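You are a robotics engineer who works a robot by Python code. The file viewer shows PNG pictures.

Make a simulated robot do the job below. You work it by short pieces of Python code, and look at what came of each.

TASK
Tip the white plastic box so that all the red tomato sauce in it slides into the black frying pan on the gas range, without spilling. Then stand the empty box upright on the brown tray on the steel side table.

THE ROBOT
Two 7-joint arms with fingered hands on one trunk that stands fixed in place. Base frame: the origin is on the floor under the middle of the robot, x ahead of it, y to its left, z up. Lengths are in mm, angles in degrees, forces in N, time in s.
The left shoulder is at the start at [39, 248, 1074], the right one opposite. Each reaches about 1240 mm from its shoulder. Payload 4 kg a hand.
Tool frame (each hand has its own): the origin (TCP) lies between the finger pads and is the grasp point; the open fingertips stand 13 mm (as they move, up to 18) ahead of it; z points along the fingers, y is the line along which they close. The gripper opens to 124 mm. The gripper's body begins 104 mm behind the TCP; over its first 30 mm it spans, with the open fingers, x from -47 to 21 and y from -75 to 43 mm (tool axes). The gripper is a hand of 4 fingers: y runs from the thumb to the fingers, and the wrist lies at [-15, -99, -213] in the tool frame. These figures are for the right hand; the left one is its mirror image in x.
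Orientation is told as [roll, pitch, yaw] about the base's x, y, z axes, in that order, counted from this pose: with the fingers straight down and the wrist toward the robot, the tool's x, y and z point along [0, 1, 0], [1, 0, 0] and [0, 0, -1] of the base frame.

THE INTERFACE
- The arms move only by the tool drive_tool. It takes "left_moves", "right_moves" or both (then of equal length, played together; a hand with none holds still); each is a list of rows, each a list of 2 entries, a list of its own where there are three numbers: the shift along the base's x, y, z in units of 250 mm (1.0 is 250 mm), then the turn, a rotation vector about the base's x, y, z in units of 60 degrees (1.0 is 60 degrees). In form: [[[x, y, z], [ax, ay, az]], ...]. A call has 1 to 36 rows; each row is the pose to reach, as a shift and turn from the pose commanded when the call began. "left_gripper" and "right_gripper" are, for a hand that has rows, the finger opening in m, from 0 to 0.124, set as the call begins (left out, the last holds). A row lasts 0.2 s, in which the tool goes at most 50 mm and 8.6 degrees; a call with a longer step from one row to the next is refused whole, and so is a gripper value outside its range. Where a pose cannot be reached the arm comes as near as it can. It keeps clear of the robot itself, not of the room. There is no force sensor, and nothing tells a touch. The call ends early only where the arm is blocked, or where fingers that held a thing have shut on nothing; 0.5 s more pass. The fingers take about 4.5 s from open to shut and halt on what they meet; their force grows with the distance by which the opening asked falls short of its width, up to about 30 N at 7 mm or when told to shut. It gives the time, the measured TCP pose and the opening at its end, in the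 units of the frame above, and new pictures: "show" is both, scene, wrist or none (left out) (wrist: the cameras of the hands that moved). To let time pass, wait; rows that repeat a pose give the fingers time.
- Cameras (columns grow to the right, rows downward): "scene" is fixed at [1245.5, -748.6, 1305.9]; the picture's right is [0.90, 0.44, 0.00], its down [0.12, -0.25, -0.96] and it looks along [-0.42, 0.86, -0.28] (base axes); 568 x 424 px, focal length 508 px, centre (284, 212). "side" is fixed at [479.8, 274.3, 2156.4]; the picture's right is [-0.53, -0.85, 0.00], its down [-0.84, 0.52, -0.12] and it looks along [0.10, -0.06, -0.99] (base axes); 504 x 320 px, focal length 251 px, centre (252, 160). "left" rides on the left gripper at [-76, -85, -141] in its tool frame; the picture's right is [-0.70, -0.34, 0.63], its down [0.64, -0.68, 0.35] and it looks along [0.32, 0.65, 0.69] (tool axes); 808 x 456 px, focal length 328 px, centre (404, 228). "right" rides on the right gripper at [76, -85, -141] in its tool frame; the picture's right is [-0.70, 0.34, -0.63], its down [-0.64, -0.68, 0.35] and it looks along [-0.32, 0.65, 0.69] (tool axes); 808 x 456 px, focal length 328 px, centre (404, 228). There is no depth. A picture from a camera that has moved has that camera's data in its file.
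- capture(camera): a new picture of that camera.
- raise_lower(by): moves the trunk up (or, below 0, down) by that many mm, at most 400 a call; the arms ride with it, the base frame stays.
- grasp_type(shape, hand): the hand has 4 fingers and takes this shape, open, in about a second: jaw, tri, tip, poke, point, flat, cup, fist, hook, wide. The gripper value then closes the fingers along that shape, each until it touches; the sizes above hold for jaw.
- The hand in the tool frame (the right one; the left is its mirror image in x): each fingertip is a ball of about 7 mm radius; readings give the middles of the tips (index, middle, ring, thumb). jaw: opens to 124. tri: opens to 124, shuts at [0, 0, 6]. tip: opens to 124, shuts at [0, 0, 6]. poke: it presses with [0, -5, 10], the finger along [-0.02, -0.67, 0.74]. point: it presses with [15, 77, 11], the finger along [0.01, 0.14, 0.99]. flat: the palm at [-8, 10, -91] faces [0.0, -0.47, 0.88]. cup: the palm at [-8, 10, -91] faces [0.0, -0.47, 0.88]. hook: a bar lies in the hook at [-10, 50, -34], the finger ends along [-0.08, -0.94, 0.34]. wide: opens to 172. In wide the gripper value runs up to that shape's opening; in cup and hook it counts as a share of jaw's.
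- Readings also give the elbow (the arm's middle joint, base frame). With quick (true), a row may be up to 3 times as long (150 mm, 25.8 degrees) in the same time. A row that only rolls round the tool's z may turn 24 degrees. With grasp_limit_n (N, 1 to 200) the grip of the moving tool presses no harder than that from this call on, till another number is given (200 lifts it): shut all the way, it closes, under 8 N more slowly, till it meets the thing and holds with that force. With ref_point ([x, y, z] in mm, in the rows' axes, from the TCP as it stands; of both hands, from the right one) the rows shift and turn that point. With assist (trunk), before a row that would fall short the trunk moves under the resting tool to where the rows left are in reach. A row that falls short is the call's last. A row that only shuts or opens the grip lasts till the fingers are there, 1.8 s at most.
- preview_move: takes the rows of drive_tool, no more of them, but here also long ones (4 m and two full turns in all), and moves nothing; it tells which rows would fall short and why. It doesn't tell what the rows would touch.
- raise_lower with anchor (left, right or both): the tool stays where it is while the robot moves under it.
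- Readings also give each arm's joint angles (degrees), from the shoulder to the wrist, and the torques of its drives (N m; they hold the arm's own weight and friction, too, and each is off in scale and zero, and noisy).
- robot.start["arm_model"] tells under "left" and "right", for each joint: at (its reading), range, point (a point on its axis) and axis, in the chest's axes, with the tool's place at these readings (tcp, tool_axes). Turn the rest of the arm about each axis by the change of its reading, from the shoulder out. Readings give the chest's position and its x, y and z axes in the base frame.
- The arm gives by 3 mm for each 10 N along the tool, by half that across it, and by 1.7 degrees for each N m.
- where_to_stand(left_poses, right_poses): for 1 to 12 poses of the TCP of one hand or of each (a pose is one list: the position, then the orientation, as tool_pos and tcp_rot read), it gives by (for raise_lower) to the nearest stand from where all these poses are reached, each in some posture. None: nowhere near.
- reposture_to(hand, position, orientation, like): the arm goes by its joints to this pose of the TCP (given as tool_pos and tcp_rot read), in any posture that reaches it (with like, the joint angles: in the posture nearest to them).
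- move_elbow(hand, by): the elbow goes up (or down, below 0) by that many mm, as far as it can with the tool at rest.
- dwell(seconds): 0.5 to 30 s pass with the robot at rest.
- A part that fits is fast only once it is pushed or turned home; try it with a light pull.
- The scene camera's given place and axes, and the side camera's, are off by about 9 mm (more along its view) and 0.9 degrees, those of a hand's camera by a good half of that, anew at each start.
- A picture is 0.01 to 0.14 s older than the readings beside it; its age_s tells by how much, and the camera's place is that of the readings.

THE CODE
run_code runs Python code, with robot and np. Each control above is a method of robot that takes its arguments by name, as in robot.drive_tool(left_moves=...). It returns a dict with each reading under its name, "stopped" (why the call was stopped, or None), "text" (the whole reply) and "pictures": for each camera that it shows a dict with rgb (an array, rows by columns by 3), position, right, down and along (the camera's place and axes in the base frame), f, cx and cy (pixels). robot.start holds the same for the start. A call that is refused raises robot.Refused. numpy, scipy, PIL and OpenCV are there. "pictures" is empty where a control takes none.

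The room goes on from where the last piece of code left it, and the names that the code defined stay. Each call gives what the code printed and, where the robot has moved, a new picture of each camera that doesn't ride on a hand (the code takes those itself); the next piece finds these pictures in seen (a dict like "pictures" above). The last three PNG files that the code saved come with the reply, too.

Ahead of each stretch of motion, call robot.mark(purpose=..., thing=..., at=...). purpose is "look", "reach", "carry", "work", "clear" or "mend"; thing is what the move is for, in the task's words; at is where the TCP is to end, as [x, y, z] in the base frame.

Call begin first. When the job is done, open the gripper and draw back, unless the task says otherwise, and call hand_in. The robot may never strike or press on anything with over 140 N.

Request:
begin()

```text
The code runs in /workdir/runs/start0.
t: 0.0
left_tool_pos: [581.7, 453.0, 1306.5]
left_tcp_rot: [-0.1, 0.1, -0.1]
left_opening: 123.7
left_shape: jaw
left_fingertips: [[-7.9, 69.8, 5.3], [8.9, 69.3, 4.8], [25.4, 69.7, 0.1], [0.6, -69.6, 0.9]]
left_joint angles: [106.0, 61.6, -40.7, 105.5, 82.2, -115.5, 36.3]
left_joint torques: [31.77, -4.43, 12.95, 0.5, -0.66, 0.99, -0.02]
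left_elbow: [299.6, 693.1, 1138.1]
right_tool_pos: [672.1, -147.9, 1255.8]
right_tcp_rot: [-0.1, 0.1, 0.1]
right_opening: 123.8
right_shape: jaw
right_fingertips: [[7.8, 68.4, 3.9], [-9.1, 68.8, 5.0], [-26.2, 70.0, 0.3], [-0.1, -69.1, 0.9]]
right_joint angles: [110.8, 37.3, -57.6, 105.2, -105.2, 110.6, -120.4]
right_joint torques: [37.57, -4.76, 13.83, -9.18, -0.47, -0.34, -0.67]
right_elbow: [457.1, -539.8, 1191.3]
trunk travel left (down, up): [-237.0, 241.0]
chest position: [4.3, 1.5, 1077.2]
chest axes: [[0.9895, 0.0002, -0.1442], [-0.0004, 1.0, -0.0017], [0.1442, 0.0017, 0.9895]]
at 0 s; pictures: scene, side
```

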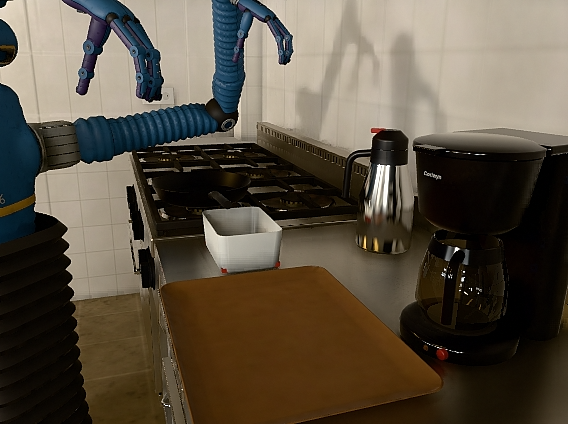

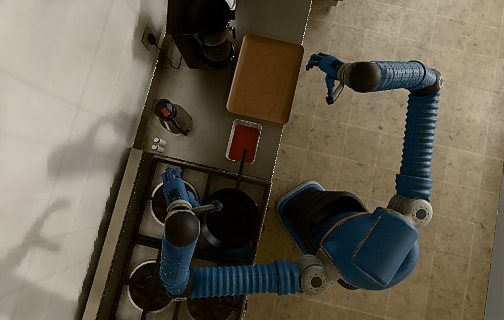

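```python
from PIL import Image
import json
print(robot.start.keys())
print(robot.start['arm_model'])
P={}
for c in ['scene','side','left','right']:
    r=robot.capture(camera=c)
    P[c]=r['pictures'][c]
    print(c,{k:v for k,v in P[c].items() if k!='rgb'})
def save(p,name,box=None,s=3):
    im=Image.fromarray(np.asarray(p['rgb']).astype(np.uint8))
    if box: im=im.crop(box)
    im=im.resize((int(im.width*s),int(im.height*s)),Image.BICUBIC); im.save(name)
save(P['scene'],'a.png',None,2.5)
save(P['left'],'b.png',None,1.5)
save(P['right'],'c.png',None,1.5)
```

```text
dict_keys(['stopped', 'text', 't', 'left_tool_pos', 'left_tcp_rot', 'left_opening', 'left_shape', 'left_fingertips', 'left_joint angles', 'left_joint torques', 'left_elbow', 'right_tool_pos', 'right_tcp_rot', 'right_opening', 'right_shape', 'right_fingertips', 'right_joint angles', 'right_joint torques', 'right_elbow', 'trunk travel left (down, up)', 'chest position', 'chest axes', 'pictures', 'arm_model'])
{'left': {'at': [106.04, 61.56, -40.71, 105.53, 82.22, -115.52, 36.31], 'range': [[-66.0, 170.0], [-23.0, 147.0], [-147.0, 147.0], [2.0, 144.0], [-164.0, 164.0], [-115.0, 115.0], [-172.0, 172.0]], 'point': [[34.3, 161.0, 1.7], [34.3, 246.3, 1.8], [105.6, 383.4, 23.0], [284.2, 692.0, 104.7], [334.7, 637.6, 244.0], [400.8, 462.6, 511.5], [440.1, 462.8, 473.0]], 'axis': [[0.0002, -1.0, -0.0016], [-0.2812, -0.0016, 0.9597], [-0.4569, -0.8792, -0.1354], [0.8231, -0.3601, -0.4391], [-0.2026, 0.5361, -0.8195], [-0.4142, -0.8052, -0.4243], [-0.7135, -0.0022, 0.7007]], 'slides': [False, False, False, False, False, False, False], 'tcp': [530.4, 448.2, 315.3], 'tool_axes': [[-0.0008, 1.0, 0.0024], [0.989, 0.0005, 0.1481], [0.1481, 0.0024, -0.989]]}, 'right': {'at': [110.78, 37.27, -57.6, 105.17, -105.16, 110.63,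 -120.4], 'range': [[-66.0, 170.0], [-23.0, 147.0], [-147.0, 147.0], [2.0, 144.0], [-164.0, 164.0], [-115.0, 115.0], [-172.0, 172.0]], 'point': [[34.4, -164.5, 1.2], [34.4, -249.8, 1.0], [150.3, -344.4, 45.5], [431.1, -540.4, 174.3], [472.3, -431.5, 281.0], [498.4, -168.4, 472.4], [537.6, -168.3, 433.8]], 'axis': [[0.0002, -1.0, -0.0016], [0.3595, 0.0016, -0.9332], [0.7428, -0.6059, 0.2851], [-0.6062, -0.4277, 0.6705], [0.08, 0.806, 0.5864], [-0.6052, 0.5068, -0.6139], [0.713, 0.0022, -0.7011]], 'slides': [False, False, False, False, False, False, False], 'tcp': [627.8, -152.9, 276.2], 'tool_axes': [[-0.0009, 1.0, 0.0022], [0.9891, 0.0006, 0.1475], [0.1475, 0.0023, -0.9891]]}}
scene {'position': array([1245.5, -748.6, 1305.9]), 'right': array([0.897, 0.442, 0.   ]), 'down': array([ 0.124 , -0.2517, -0.9598]), 'along': array([-0.4242,  0.861 , -0.2805]), 'f': 508.1, 'cx': 284.0, 'cy': 212.0, 'age_s': 0.115}
side {'position': array([ 479.8,  274.3, 2156.4]), 'right': array([-0.5267, -0.85  ,  0.    ]), 'down': array([-0.8442,  0.5231, -0.1168]), 'along': array([ 0.0993, -0.0615, -0.9932]), 'f': 250.7, 'cx': 252.0, 'cy': 160.0, 'age_s': 0.1}
left {'position': array([ 497.4,  377.1, 1448.1]), 'right': array([-0.3367, -0.6977, -0.6324]), 'down': array([-0.6826,  0.6435, -0.3465]), 'along': array([ 0.6486,  0.315 , -0.6929]), 'f': 328.0, 'cx': 404.0, 'cy': 228.0, 'age_s': 0.102}
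right {'position': array([ 587. ,  -71.9, 1397.6]), 'right': array([ 0.3385, -0.6949,  0.6344]), 'down': array([-0.6814, -0.646 , -0.344 ]), 'along': array([ 0.6489, -0.316 , -0.6922]), 'f': 328.0, 'cx': 404.0, 'cy': 228.0, 'age_s': 0.1}
at 0 s; pictures: a.png, b.png, c.png
```

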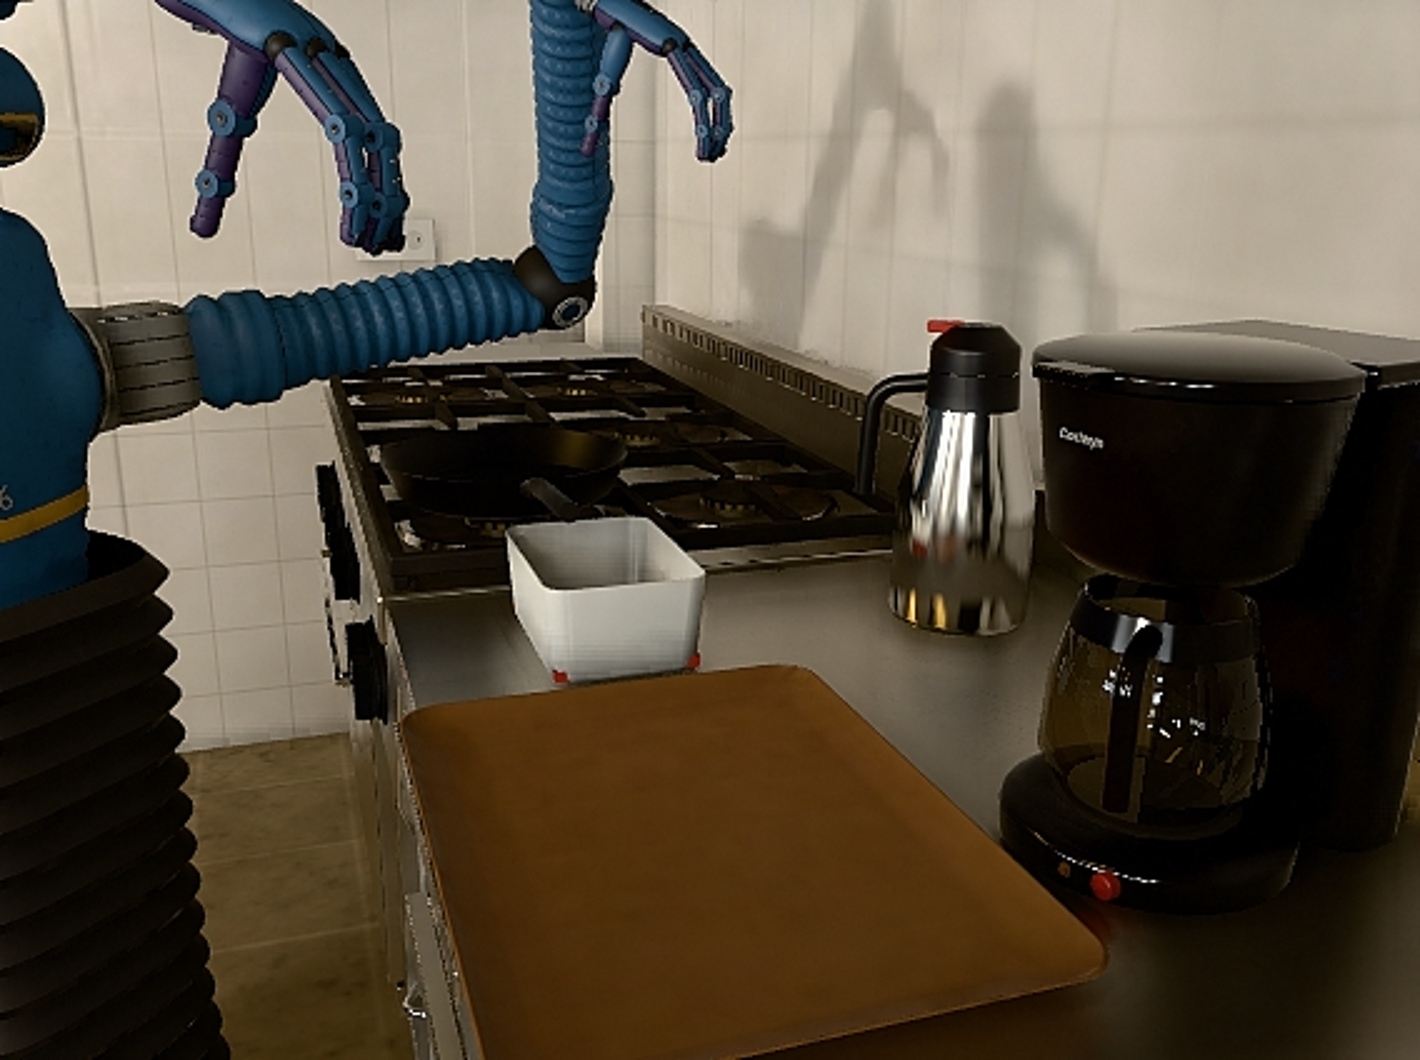

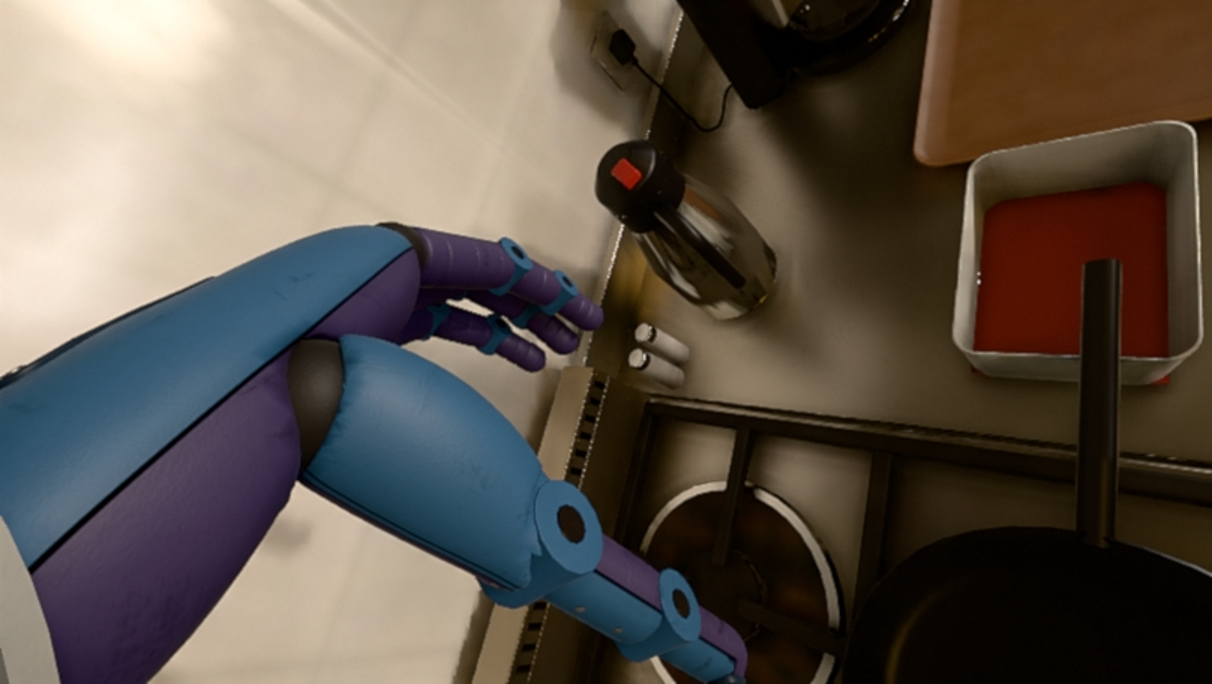

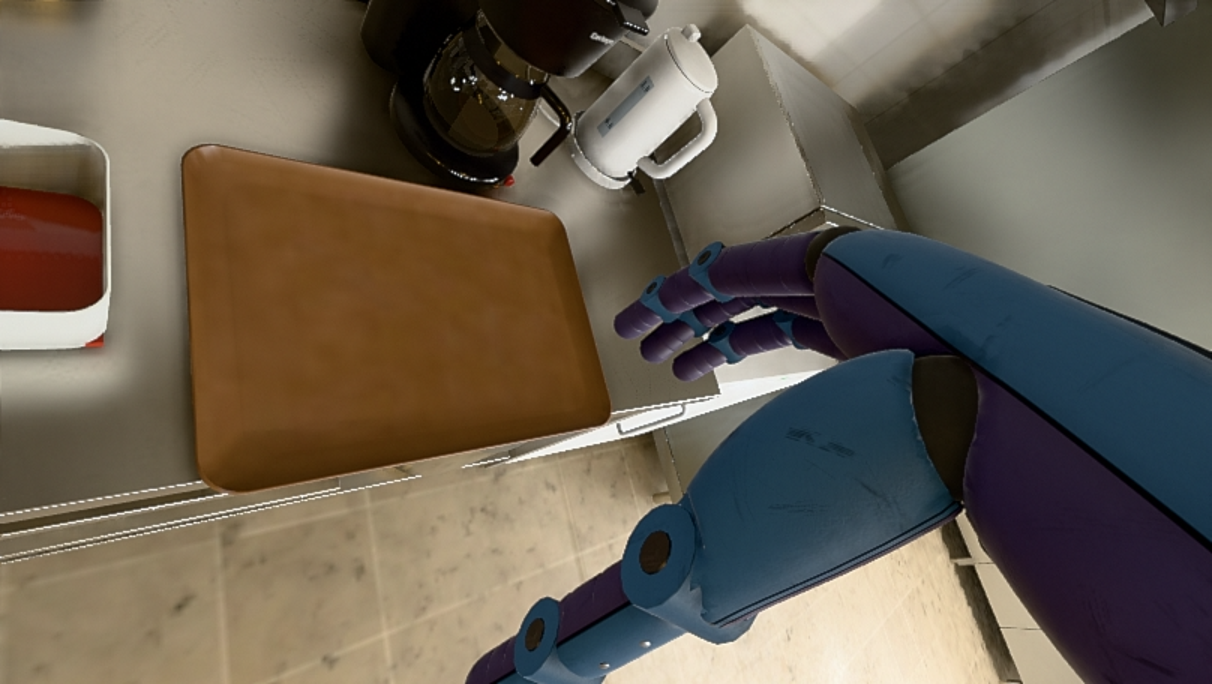

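```python
from PIL import ImageDraw
def crop(p,name,box,s,gamma=1.0,step=10,pts=None,polys=None):
    a=np.asarray(p['rgb']).astype(float)/255
    a=(a**gamma*255).astype(np.uint8)
    im=Image.fromarray(a).crop(box)
    im=im.resize((int(im.width*s),int(im.height*s)),Image.BICUBIC)
    d=ImageDraw.Draw(im)
    for x in range((box[0]//step+1)*step,box[2],step):
        X=(x-box[0])*s; d.line([(X,0),(X,8)],fill=(0,255,0)); d.text((X+2,8),str(x),fill=(0,255,0))
    for y in range((box[1]//step+1)*step,box[3],step):
        Y=(y-box[1])*s; d.line([(0,Y),(8,Y)],fill=(0,255,0)); d.text((10,Y-5),str(y),fill=(0,255,0))
    if pts is not None:
        for q in pts:
            u,v=proj(p,q); X=(u-box[0])*s;Y=(v-box[1])*s
            d.ellipse([X-3,Y-3,X+3,Y+3],outline=(0,255,255))
    if polys is not None:
        for pl in polys:
            L=[]
            for q in pl:
                u,v=proj(p,q); L.append(((u-box[0])*s,(v-box[1])*s))
            d.line(L,fill=(0,255,255))
    im.save(name)
def proj(p,q):
    d=np.asarray(q,float)-p['position']
    z=d@p['along']; return np.array([p['cx']+p['f']*(d@p['right'])/z,p['cy']+p['f']*(d@p['down'])/z])
def ray(p,u,v):
    d=p['along']+p['right']*(u-p['cx'])/p['f']+p['down']*(v-p['cy'])/p['f']
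    return np.asarray(p['position'],float),d/np.linalg.norm(d)
def onz(p,u,v,z):
    o,d=ray(p,u,v); return o+d*(z-o[2])/d[2]
def tri(*obs):
    A=np.zeros((3,3));b=np.zeros(3)
    for p,u,v in obs:
        o,d=ray(p,u,v);M=np.eye(3)-np.outer(d,d);A+=M;b+=M@o
    x=np.linalg.solve(A,b)
    return x,[np.round(proj(p,x)-[u,v],1) for p,u,v in obs]
crop(P['scene'],'a.png',(130,150,330,300),6,0.55)
crop(P['side'],'b.png',(180,100,300,270),7,0.6)
crop(P['left'],'c.png',(540,40,808,456),3,0.6,20)
```

```text
at 0 s; pictures: a.png, b.png, c.png
```

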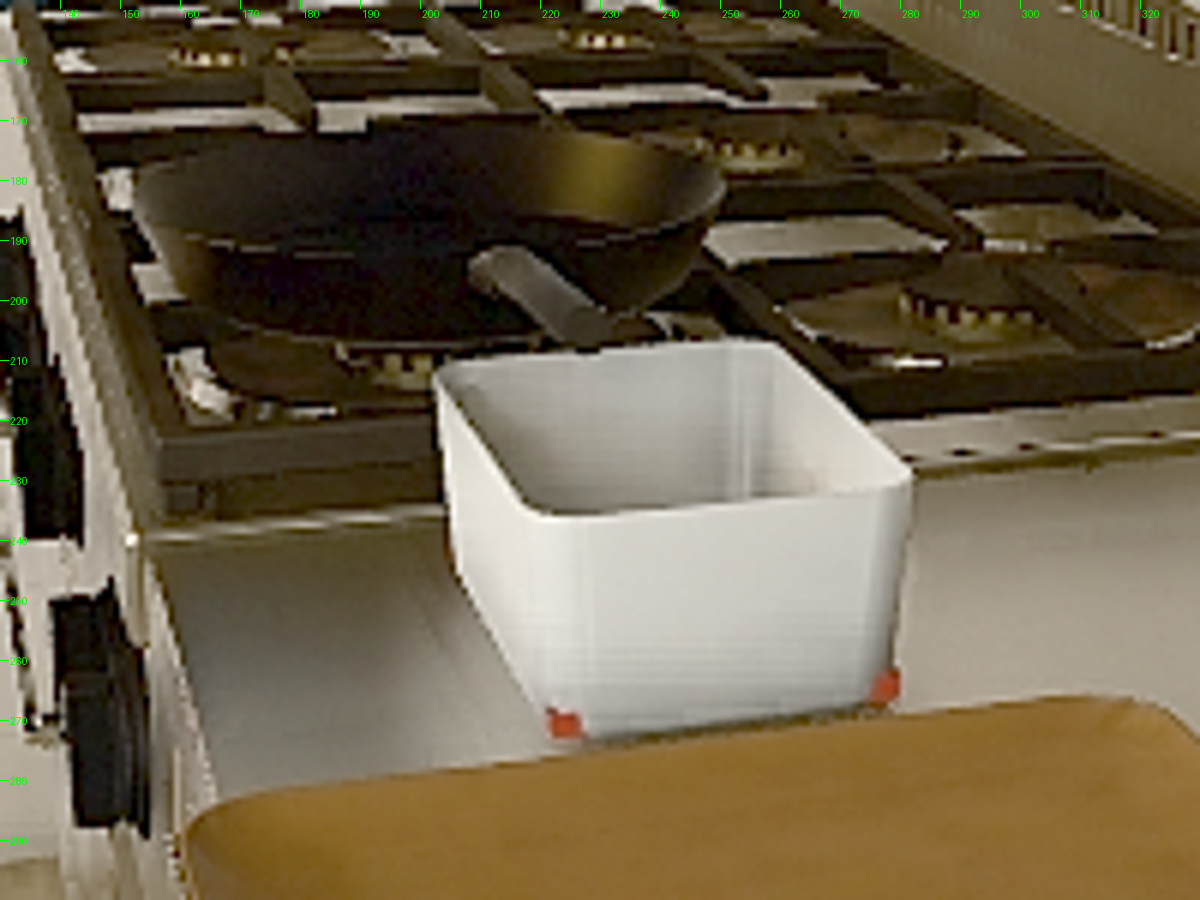

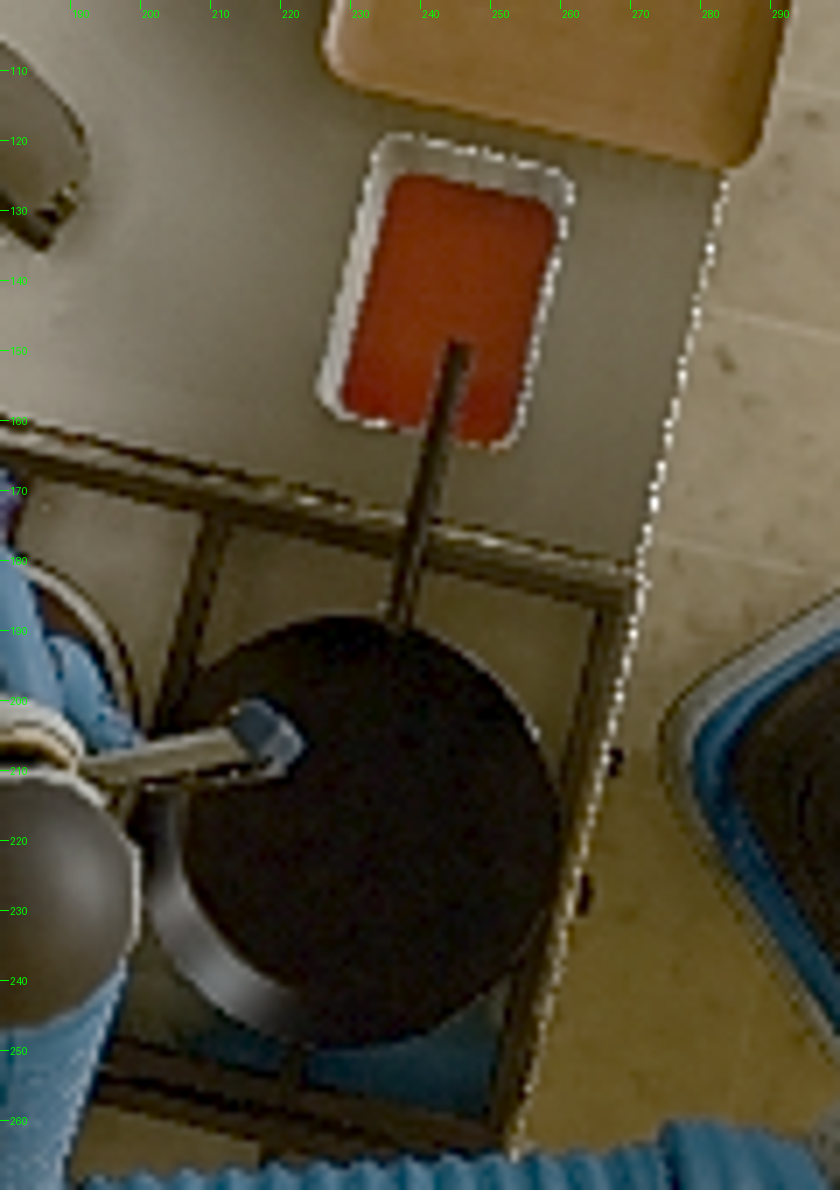

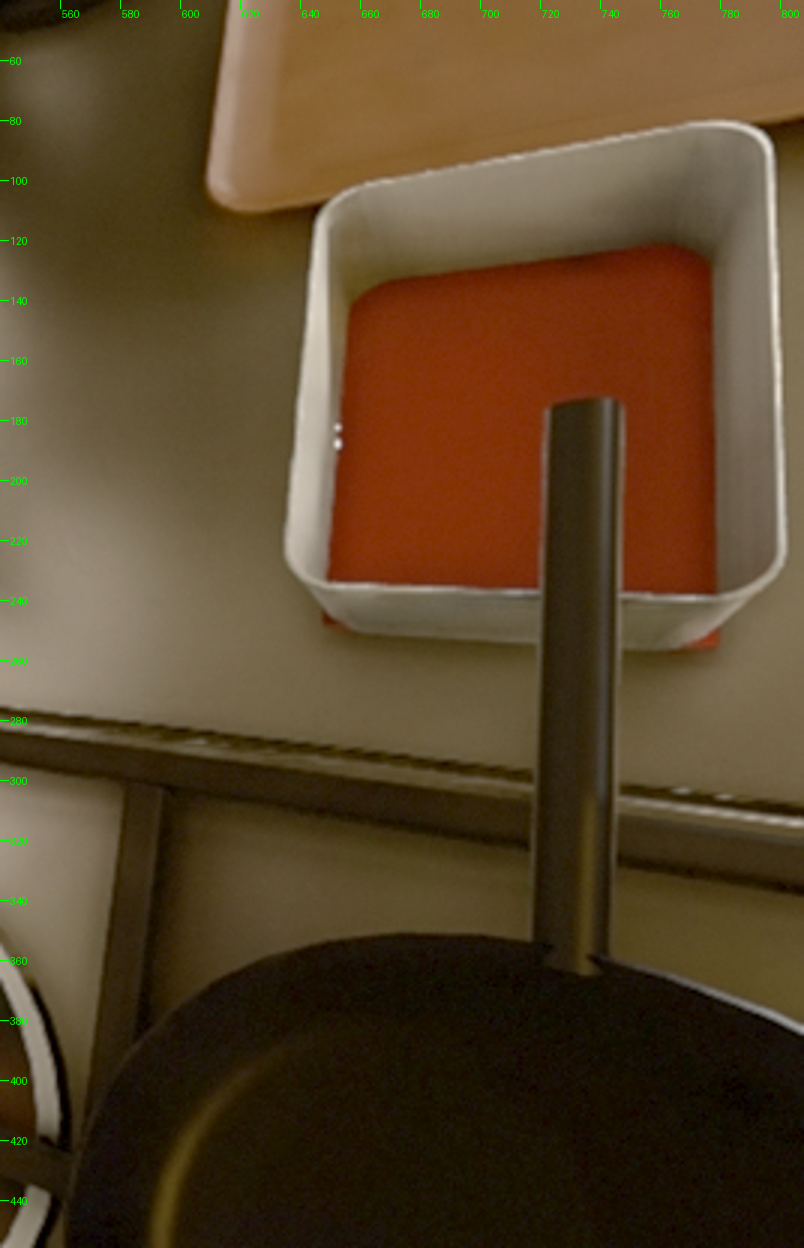

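```python
S,D,L,R=P['scene'],P['side'],P['left'],P['right']
crop(R,'a.png',(0,60,200,350),4,0.8,20)
crop(S,'b.png',(195,180,255,225),20,0.45,5)
print('handle end',tri((S,227,203.5),(D,245.3,148.8),(L,735,174)))
print('handle root',tri((S,212,195),(D,236.8,189.5),(L,731,360)))
print('red near-robot tray side',tri((S,224.3,272.5),(R,68,231)))
print('tray corner wall/pan side',tri((S,320,267),(D,227,111),(L,612,107),(R,125,100)))
print('tray corner robot/pan side',tri((S,162,285),(D,287,123),(R,138,325)))
```

```text
handle end (array([ 646.4733442 ,  199.11870477, 1000.40208012]), [array([ 4.9, -0.1]), array([1.6, 1.5]), array([ 2.9, -3.2])])
handle root (array([510.1418303 , 333.94372907, 973.99788187]), [array([ 3.2, -0.1]), array([1. , 1.2]), array([ 3.5, -2.3])])
red near-robot tray side (array([699.67309515,  76.40557541, 887.46361507]), [array([-0.2,  0.1]), array([ 0.1, -0.5])])
tray corner wall/pan side (array([881.81129387, 170.22859355, 899.03727399]), [array([ 2.3, -0.3]), array([1.1, 1.2]), array([2.4, 1.8]), array([ 4.6, -4.5])])
tray corner robot/pan side (array([658.53161867, -55.87778948, 907.45687026]), [array([ 5. , -1.2]), array([1.6, 2.2]), array([ 9.3, -2.6])])
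at 0 s; pictures: a.png, b.png
```

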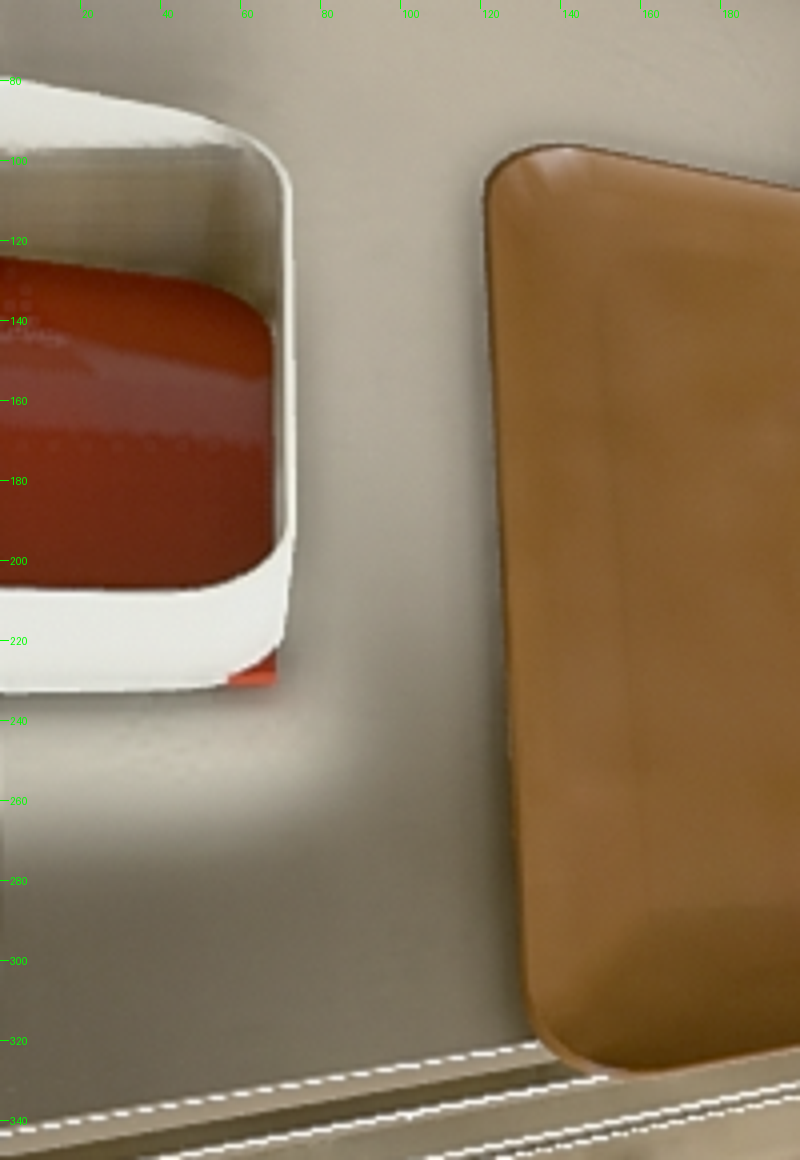

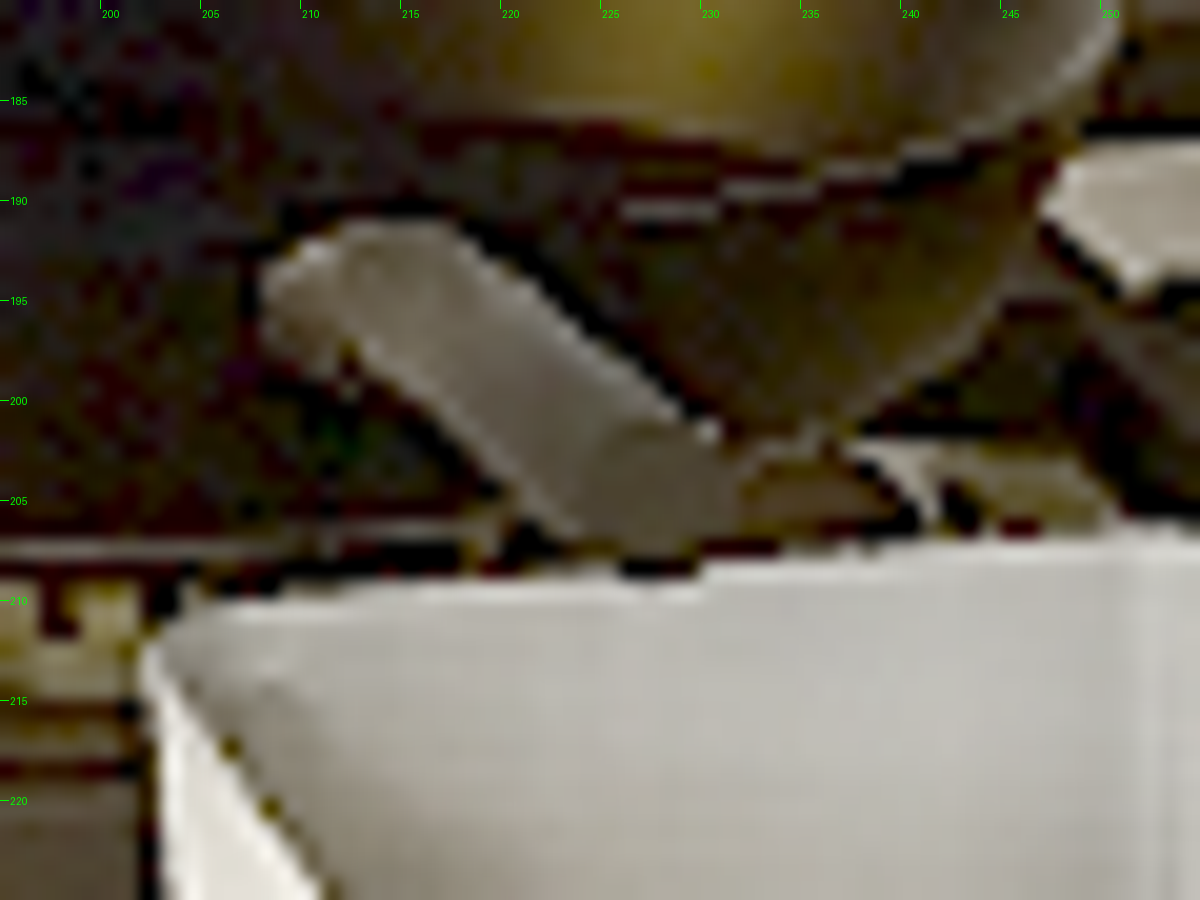

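```python
from scipy.spatial.transform import Rotation as Rot
R0=np.array([[0,1,0],[1,0,0],[0,0,-1]],float).T
def Rtool(rpy): return Rot.from_euler('xyz',rpy,degrees=True).as_matrix()@R0
def rpy_of(Rm): return Rot.from_matrix(Rm@R0.T).as_euler('xyz',degrees=True)
st=robot.start
def tips(st,h): return np.array(st[h+'_tool_pos'])+np.array(st[h+'_fingertips'])@Rtool(st[h+'_tcp_rot']).T
TL,TR=tips(st,'left'),tips(st,'right')
crop(S,'a.png',(60,20,310,120),6,0.7,10,pts=list(TL)+list(TR))
crop(R,'b.png',(290,160,520,456),4,0.7,20,pts=list(TR))
crop(L,'c.png',(290,160,520,456),4,0.7,20,pts=list(TL))
for n,p,T in [('S',S,TL),('S',S,TR),('R',R,TR),('L',L,TL),('D',D,TR),('D',D,TL)]: print(n,[np.round(proj(p,t),1) for t in T])
```

```text
S [array([281.9,  65.5]), array([284.7,  65.2]), array([287.7,  63.3]), array([236.3,  63.5])]
S [array([159.9, 101.5]), array([152.6, 103. ]), array([145.1, 100.5]), array([87.5, 97. ])]
R [array([414. , 212.6]), array([429.8, 228.8]), array([451.1, 241. ]), array([325. , 443.2])]
L [array([394.8, 212.5]), array([377.9, 228.6]), array([357.3, 241. ]), array([482.4, 447.6])]
D [array([308.7,  72.6]), array([312.3,  70.4]), array([316.2,  67.3]), array([331., 101.])]
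D [array([183., 173.]), array([178.8, 175.7]), array([174.1, 178. ]), array([201.2, 209.7])]
at 0 s; pictures: a.png, b.png, c.png
```

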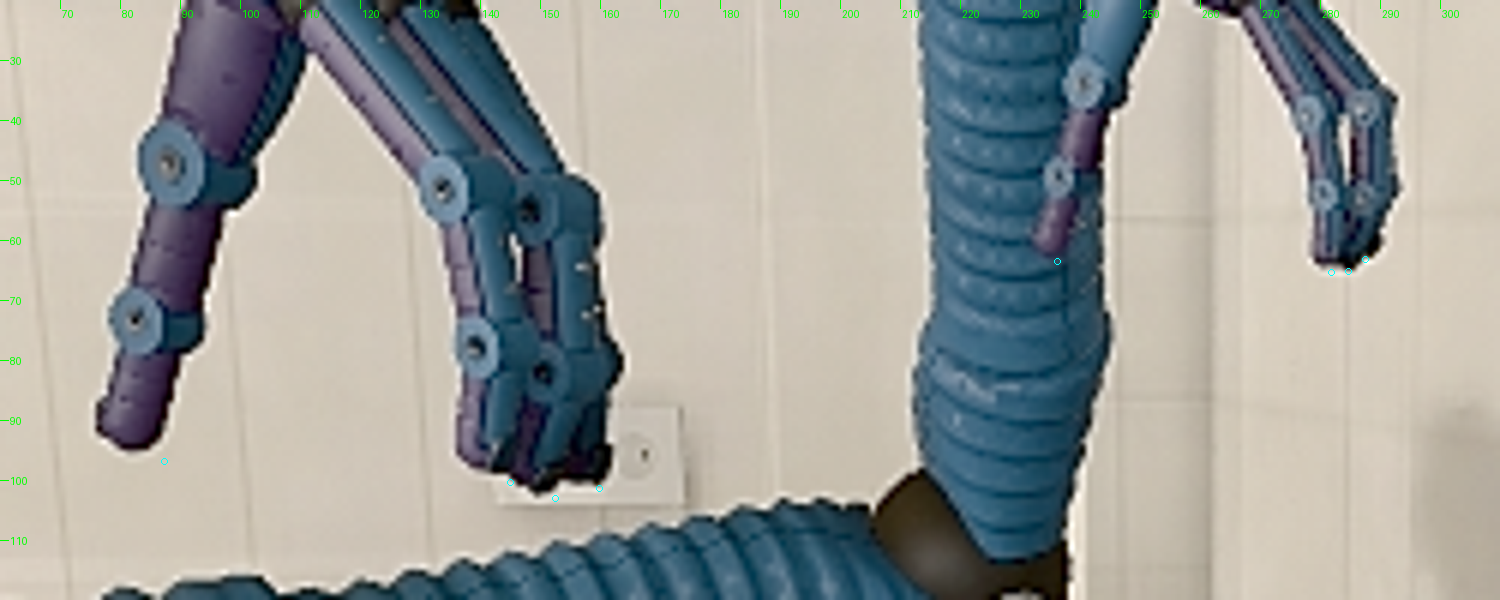

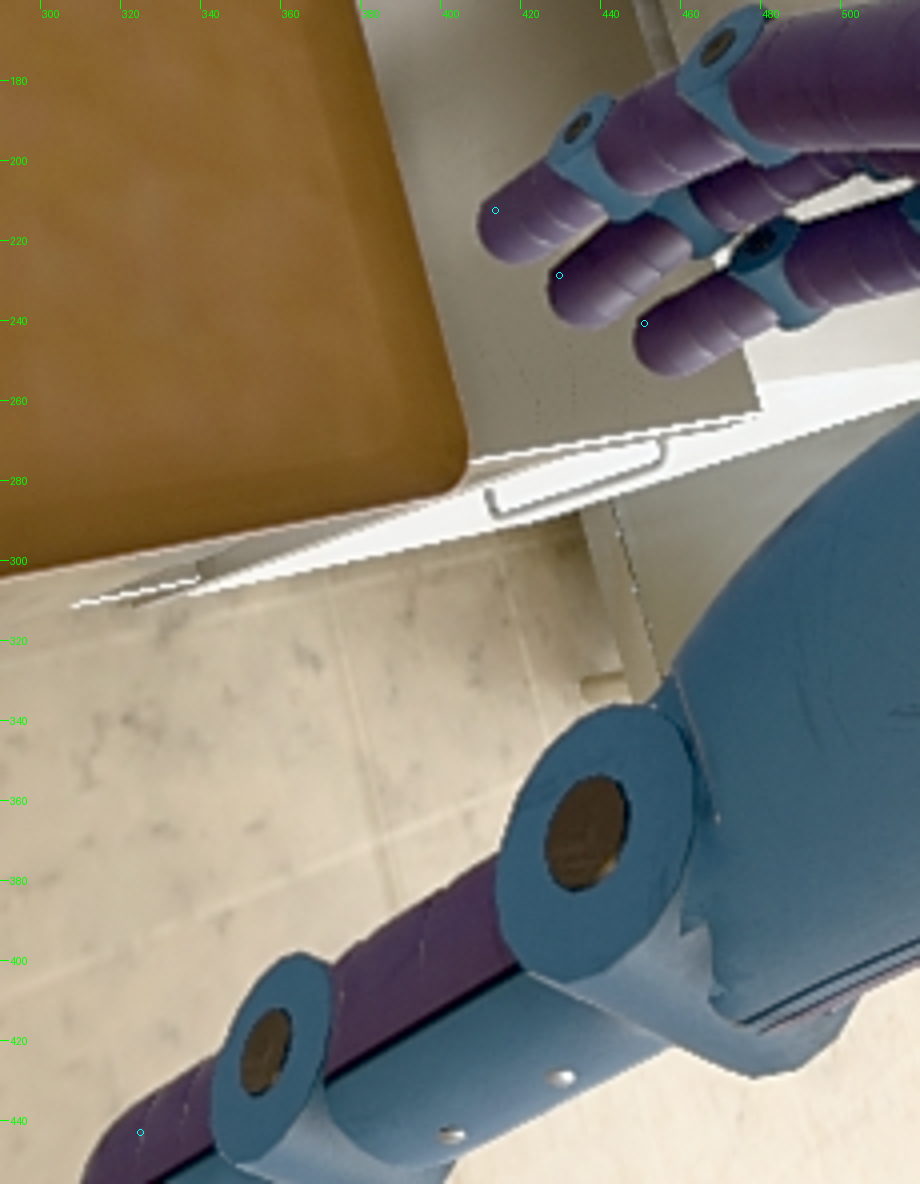

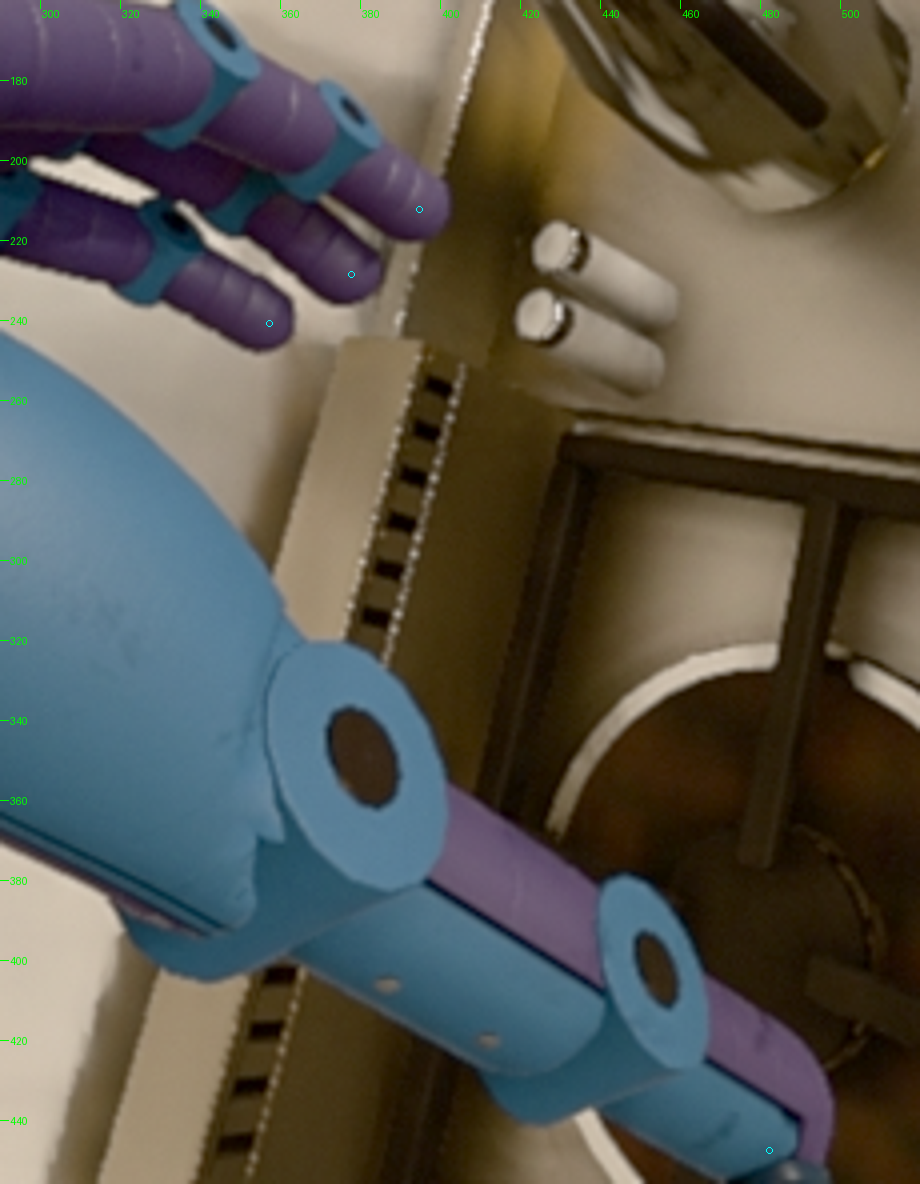

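```python
from scipy.optimize import least_squares
def cv(pts,o,s): return np.array(pts,float)/s+np.array(o)
cams={'S':S,'D':D,'L':L,'R':R}
def adj(p,x):
    Rm=Rot.from_rotvec(np.radians(x[3:6])).as_matrix()
    q=dict(p); q['position']=p['position']+x[:3]
    for k in ['right','down','along']: q[k]=Rm@p[k]
    return q
rim={'L':cv([(315,225),(330,197),(350,185),(500,158),(690,123),(730,120),(760,130),(775,160),(781,350),(786,540),(778,575),(750,593),(720,600),(640,597),(500,593),(340,587),(305,581),(288,560),(285,535),(300,380)],(540,40),3),
'S':cv([(433,378),(450,364),(600,352),(745,339),(775,344),(850,413),(908,467),(912,478),(880,490),(720,506),(570,519),(535,514),(518,503),(473,440)],(130,150),6),
'R':cv([(0,76),(120,98),(220,120),(270,145),(291,185),(295,350),(296,500)],(0,60),4),
'D':cv([(400,132),(480,148),(550,166),(576,195),(550,310),(523,425),(495,448),(345,420),(317,385),(343,270),(370,155)],(180,100),7)}
pan={'S':cv([(135,190),(725,185),(430,122),(330,254),(230,243),(600,240)],(130,150),6),
'D':cv([(360,617),(480,660),(540,740),(563,830),(540,930),(450,1020),(340,1048),(230,1020),(160,930),(220,665),(280,630)],(180,100),7),
'L':cv([(410,934),(300,950),(200,995),(130,1060),(75,1170),(700,983),(800,1025)],(540,40),3)}
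tray={'S':cv([(402,722),(420,709),(600,683),(780,665),(810,672),(950,806),(1100,945),(1108,962),(1090,980),(900,1022),(745,1057),(412,790),(445,930),(475,1045)],(0,0),2.5),
'R':cv([(182,160),(205,144),(380,177),(550,210),(563,222),(590,325),(611,412),(600,426),(420,460),(240,492),(205,485),(196,460),(188,300)],(0,0),1.5),
'L':cv([(915,150),(930,165),(965,162),(1200,121),(930,20),(922,90)],(0,0),1.5),
'D':cv([(322,50),(345,88),(530,128),(720,167),(755,150),(785,20)],(180,100),7)}
known=[('S',TR[3],(81.7,90)),('S',TR[2],(140,94.5)),('S',TR[1],(149,97.5)),('S',TR[0],(157.5,96.7)),('S',TL[3],(235,60)),('S',TL[0],(281.2,62)),
('R',TR[0],(418,217.2)),('R',TR[1],(435.7,233.2)),('R',TR[2],(457,245.5)),('L',TL[0],(394.2,211.7)),('L',TL[1],(377,227.5)),('L',TL[2],(355.2,239.5))]
# red corners: (sign along long axis toward the pan, sign across toward the robot)
reds=[('L',1,-1,cv((322,627),(540,40),3)),('L',1,1,cv((719,647),(540,40),3)),('R',-1,1,cv((276,686),(0,60),4)),('S',-1,1,cv((556,740),(130,150),6)),('S',-1,-1,cv((900,703),(130,150),6))]
hend={'S':(228,205),'D':(245.3,148.8),'L':(735,175.5)}
def sdf(pt,c,yaw,a,b,r):
    u=np.array([np.cos(yaw),np.sin(yaw)]);v=np.array([-u[1],u[0]])
    d=pt[:2]-c; q=np.abs([d@u,d@v])-[a-r,b-r]
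    return np.linalg.norm(np.maximum(q,0))+min(max(q),0)-r
def res(x):
    C={k:adj(cams[k],x[6*i:6*i+6]) for i,k in enumerate('SDLR')}
    o=[]
    for i,k in enumerate('SDLR'):
        s=1 if k in 'SD' else .55
        o+=list(x[6*i:6*i+3]/(6*s))+list(x[6*i+3:6*i+6]/(.55*s))
    bx=x[24:34];pn=x[34:38];tr=x[38:45];he=x[45:48]
    def pix(f,k,u,v,z):
        a=f(onz(C[k],u,v,z));g=np.hypot(f(onz(C[k],u+.5,v,z))-f(onz(C[k],u-.5,v,z)),f(onz(C[k],u,v+.5,z))-f(onz(C[k],u,v-.5,z)))
        return a/g
    for k in rim:
        for u,v in rim[k]: o.append(pix(lambda q:sdf(q,bx[:2],bx[2],bx[3],bx[4],bx[5]),k,u,v,bx[6])/.7)
    for k in pan:
        for u,v in pan[k]: o.append(pix(lambda q:np.linalg.norm(q[:2]-pn[:2])-pn[3],k,u,v,pn[2])/.8)
    for k in tray:
        for u,v in tray[k]: o.append(pix(lambda q:sdf(q,tr[:2],tr[2],tr[3],tr[4],tr[5]),k,u,v,tr[6])/1)
    for k,q,uv in known: o+=list((proj(C[k],q)-uv)/1.5)
    u=np.array([np.cos(bx[2]),np.sin(bx[2])]);v=np.array([-u[1],u[0]])
    for k,s1,s2,uv in reds:
        q=np.r_[bx[:2]+u*s1*bx[7]+v*s2*bx[8],bx[9]]; o+=list((proj(C[k],q)-uv)/.8)
    for k in hend: o+=list((proj(C[k],he)-hend[k])/.8)
    return np.array(o)
x0=np.r_[np.zeros(24),[680,175,np.radians(135),95,68,20,970,85,55,888],[410,430,980,140],[920,-90,np.radians(135),210,160,25,905],[646,199,1000]]
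sol=least_squares(res,x0,loss='soft_l1')
x=sol.x; np.set_printoptions(precision=2,suppress=True,linewidth=150)
sd=np.sqrt(np.diag(np.linalg.inv(sol.jac.T@sol.jac)))
print(x[:24].reshape(4,6)); print('box',x[24:34],np.degrees(x[26]),sd[24:34]);print('pan',x[34:38],sd[34:38]);print('tray',x[38:45],np.degrees(x[40]),sd[38:45]);print('he',x[45:48],sd[45:48]); print(np.sqrt(np.mean(sol.fun**2)),np.abs(sol.fun).max())
X0=x.copy()
C={k:adj(cams[k],x[6*i:6*i+6]) for i,k in enumerate('SDLR')}
print('root',tri((C['S'],213,195),(C['D'],236.8,189.5),(C['L'],731,360)))
```

```text
[[-1.69  9.05 -6.14  0.21 -0.54 -0.04]
 [-1.13  0.14 -6.06  0.1   0.54 -0.4 ]
 [-1.14 -0.25  0.9   0.01  0.33 -0.09]
 [ 2.89  3.5  -2.63 -0.07  0.05 -0.05]]
box [683.04 188.7    2.36  99.72  70.29  18.74 963.01  91.63  63.72 880.35] 134.94007756576065 [1.67 1.53 0.   0.51 0.36 1.07 2.06 0.86 0.56 2.88]
pan [408.99 433.06 974.58 139.5 ] [2.07 1.8  2.52 1.14]
tray [917.93 -91.46   2.35 221.51 164.72  25.94 896.41] 134.71094715299054 [2.3  1.87 0.   1.4  0.97 2.57 2.47]
he [643.46 200.1  990.21] [1.76 1.7  2.5 ]
0.5156205298301414 1.507547266809221
root (array([506.9 , 337.67, 965.64]), [array([-1.1, -0. ]), array([-0.3, -0.2]), array([-1.8, -0.3])])
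at 0 s; pictures: none, as the robot has not moved
```

```python
U=np.array([np.cos(X0[26]),np.sin(X0[26]),0]);V=np.array([-U[1],U[0],0]);Z=np.array([0,0,1.])
B0=np.array([X0[24],X0[25],0])
def uv(q): d=np.asarray(q)-B0; return np.array([d@U,d@V,d[2]])
def W(u,v,z): return B0+U*u+V*v+Z*z
sa={'L':cv([(450,272),(550,258),(640,245),(345,350),(335,500),(713,300),(716,500)],(540,40),3),'R':cv([(0,255),(100,268),(190,281)],(0,60),4),'D':cv([(430,177),(500,191),(378,240),(350,350)],(180,100),7)}
for z in [890,895,900,905,910,920]:
    print(z,[ (k,[tuple(np.round(uv(onz(C[k],u,v,z))[:2]).astype(int).tolist()) for u,v in sa[k]]) for k in sa])
print('pan',uv([409,433,975]),'hend',uv(X0[45:48]),'root',uv([506.9,337.7,965.6]),'tray',uv([X0[38],X0[39],896]))
print('thermos top',uv(tri((C['S'],377,130),(C['L'],418,116),(C['D'],165,111))[0]))
print('thermos base',[uv(onz(C['S'],u,v,880)) for u,v in [(356,244),(385,254),(410,248)]],uv(onz(C['L'],517,180,880)))
print('table edge',[uv(onz(C['R'],u,v,880)) for u,v in [(0,343),(130,322),(479,262)]])
print('coffee',[uv(onz(C['S'],u,v,880)) for u,v in [(400,335),(440,361),(480,365)]],[uv(onz(C['R'],u,v,880)) for u,v in [(260,70),(300,120),(330,126)]])
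print('range edge',[uv(onz(C['L'],u,v,880)) for u,v in [(540,276),(800,305)]])
crop(D,'a.png',(130,0,350,200),5,0.6)
crop(S,'b.png',(50,0,180,110),9,0.7)
```

```text
890 [('L', [(-92, -24), (-93, 12), (-93, 41), (-54, -63), (29, -62), (-61, 63), (32, 63)]), ('R', [(-39, -64), (-57, -64), (-75, -63)]), ('D', [(-92, -35), (-93, 17), (-38, -61), (46, -62)])]
895 [('L', [(-89, -23), (-90, 12), (-90, 41), (-51, -62), (32, -61), (-58, 62), (34, 62)]), ('R', [(-39, -61), (-58, -60), (-75, -60)]), ('D', [(-91, -34), (-92, 18), (-37, -61), (47, -62)])]
900 [('L', [(-86, -23), (-86, 12), (-87, 40), (-48, -62), (34, -61), (-56, 62), (36, 62)]), ('R', [(-40, -58), (-58, -57), (-76, -57)]), ('D', [(-90, -34), (-91, 18), (-36, -60), (47, -61)])]
905 [('L', [(-83, -23), (-83, 12), (-84, 40), (-45, -61), (36, -60), (-53, 61), (38, 61)]), ('R', [(-41, -55), (-59, -54), (-76, -54)]), ('D', [(-88, -34), (-90, 18), (-35, -60), (48, -61)])]
910 [('L', [(-80, -23), (-80, 12), (-81, 40), (-43, -61), (38, -60), (-50, 61), (40, 60)]), ('R', [(-42, -51), (-60, -51), (-77, -51)]), ('D', [(-87, -33), (-88, 18), (-34, -59), (48, -60)])]
920 [('L', [(-73, -22), (-74, 11), (-74, 39), (-37, -60), (42, -59), (-44, 59), (44, 59)]), ('R', [(-43, -45), (-61, -45), (-77, -44)]), ('D', [(-85, -32), (-86, 19), (-32, -58), (50, -59)])]
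pan [366.5   21.41 975.  ] hend [ 36.03  19.97 990.21] root [229.89  19.43 965.6 ] tray [-364.22   31.63  896.  ]
thermos top [ -14.06 -323.62 1153.96]
thermos base [array([ -10.35, -284.3 ,  880.  ]), array([ -91.29, -317.97,  880.  ]), array([ -73.77, -395.2 ,  880.  ])] [ -36.42 -283.78  880.  ]
table edge [array([-43.12, 178.35, 880.  ]), array([-141.5 ,  179.35,  880.  ]), array([-864.58,  177.05,  880.  ])]
coffee [array([-421.61, -158.05,  880.  ]), array([-505.46, -174.87,  880.  ]), array([-532.32, -224.47,  880.  ])] [array([-354.8, -261.6,  880. ]), array([-418.77, -163.46,  880.  ]), array([-487.15, -164.32,  880.  ])]
range edge [array([ 151.94, -209.46,  880.  ]), array([147.71,  78.67, 880.  ])]
at 0 s; pictures: a.png, b.png
```

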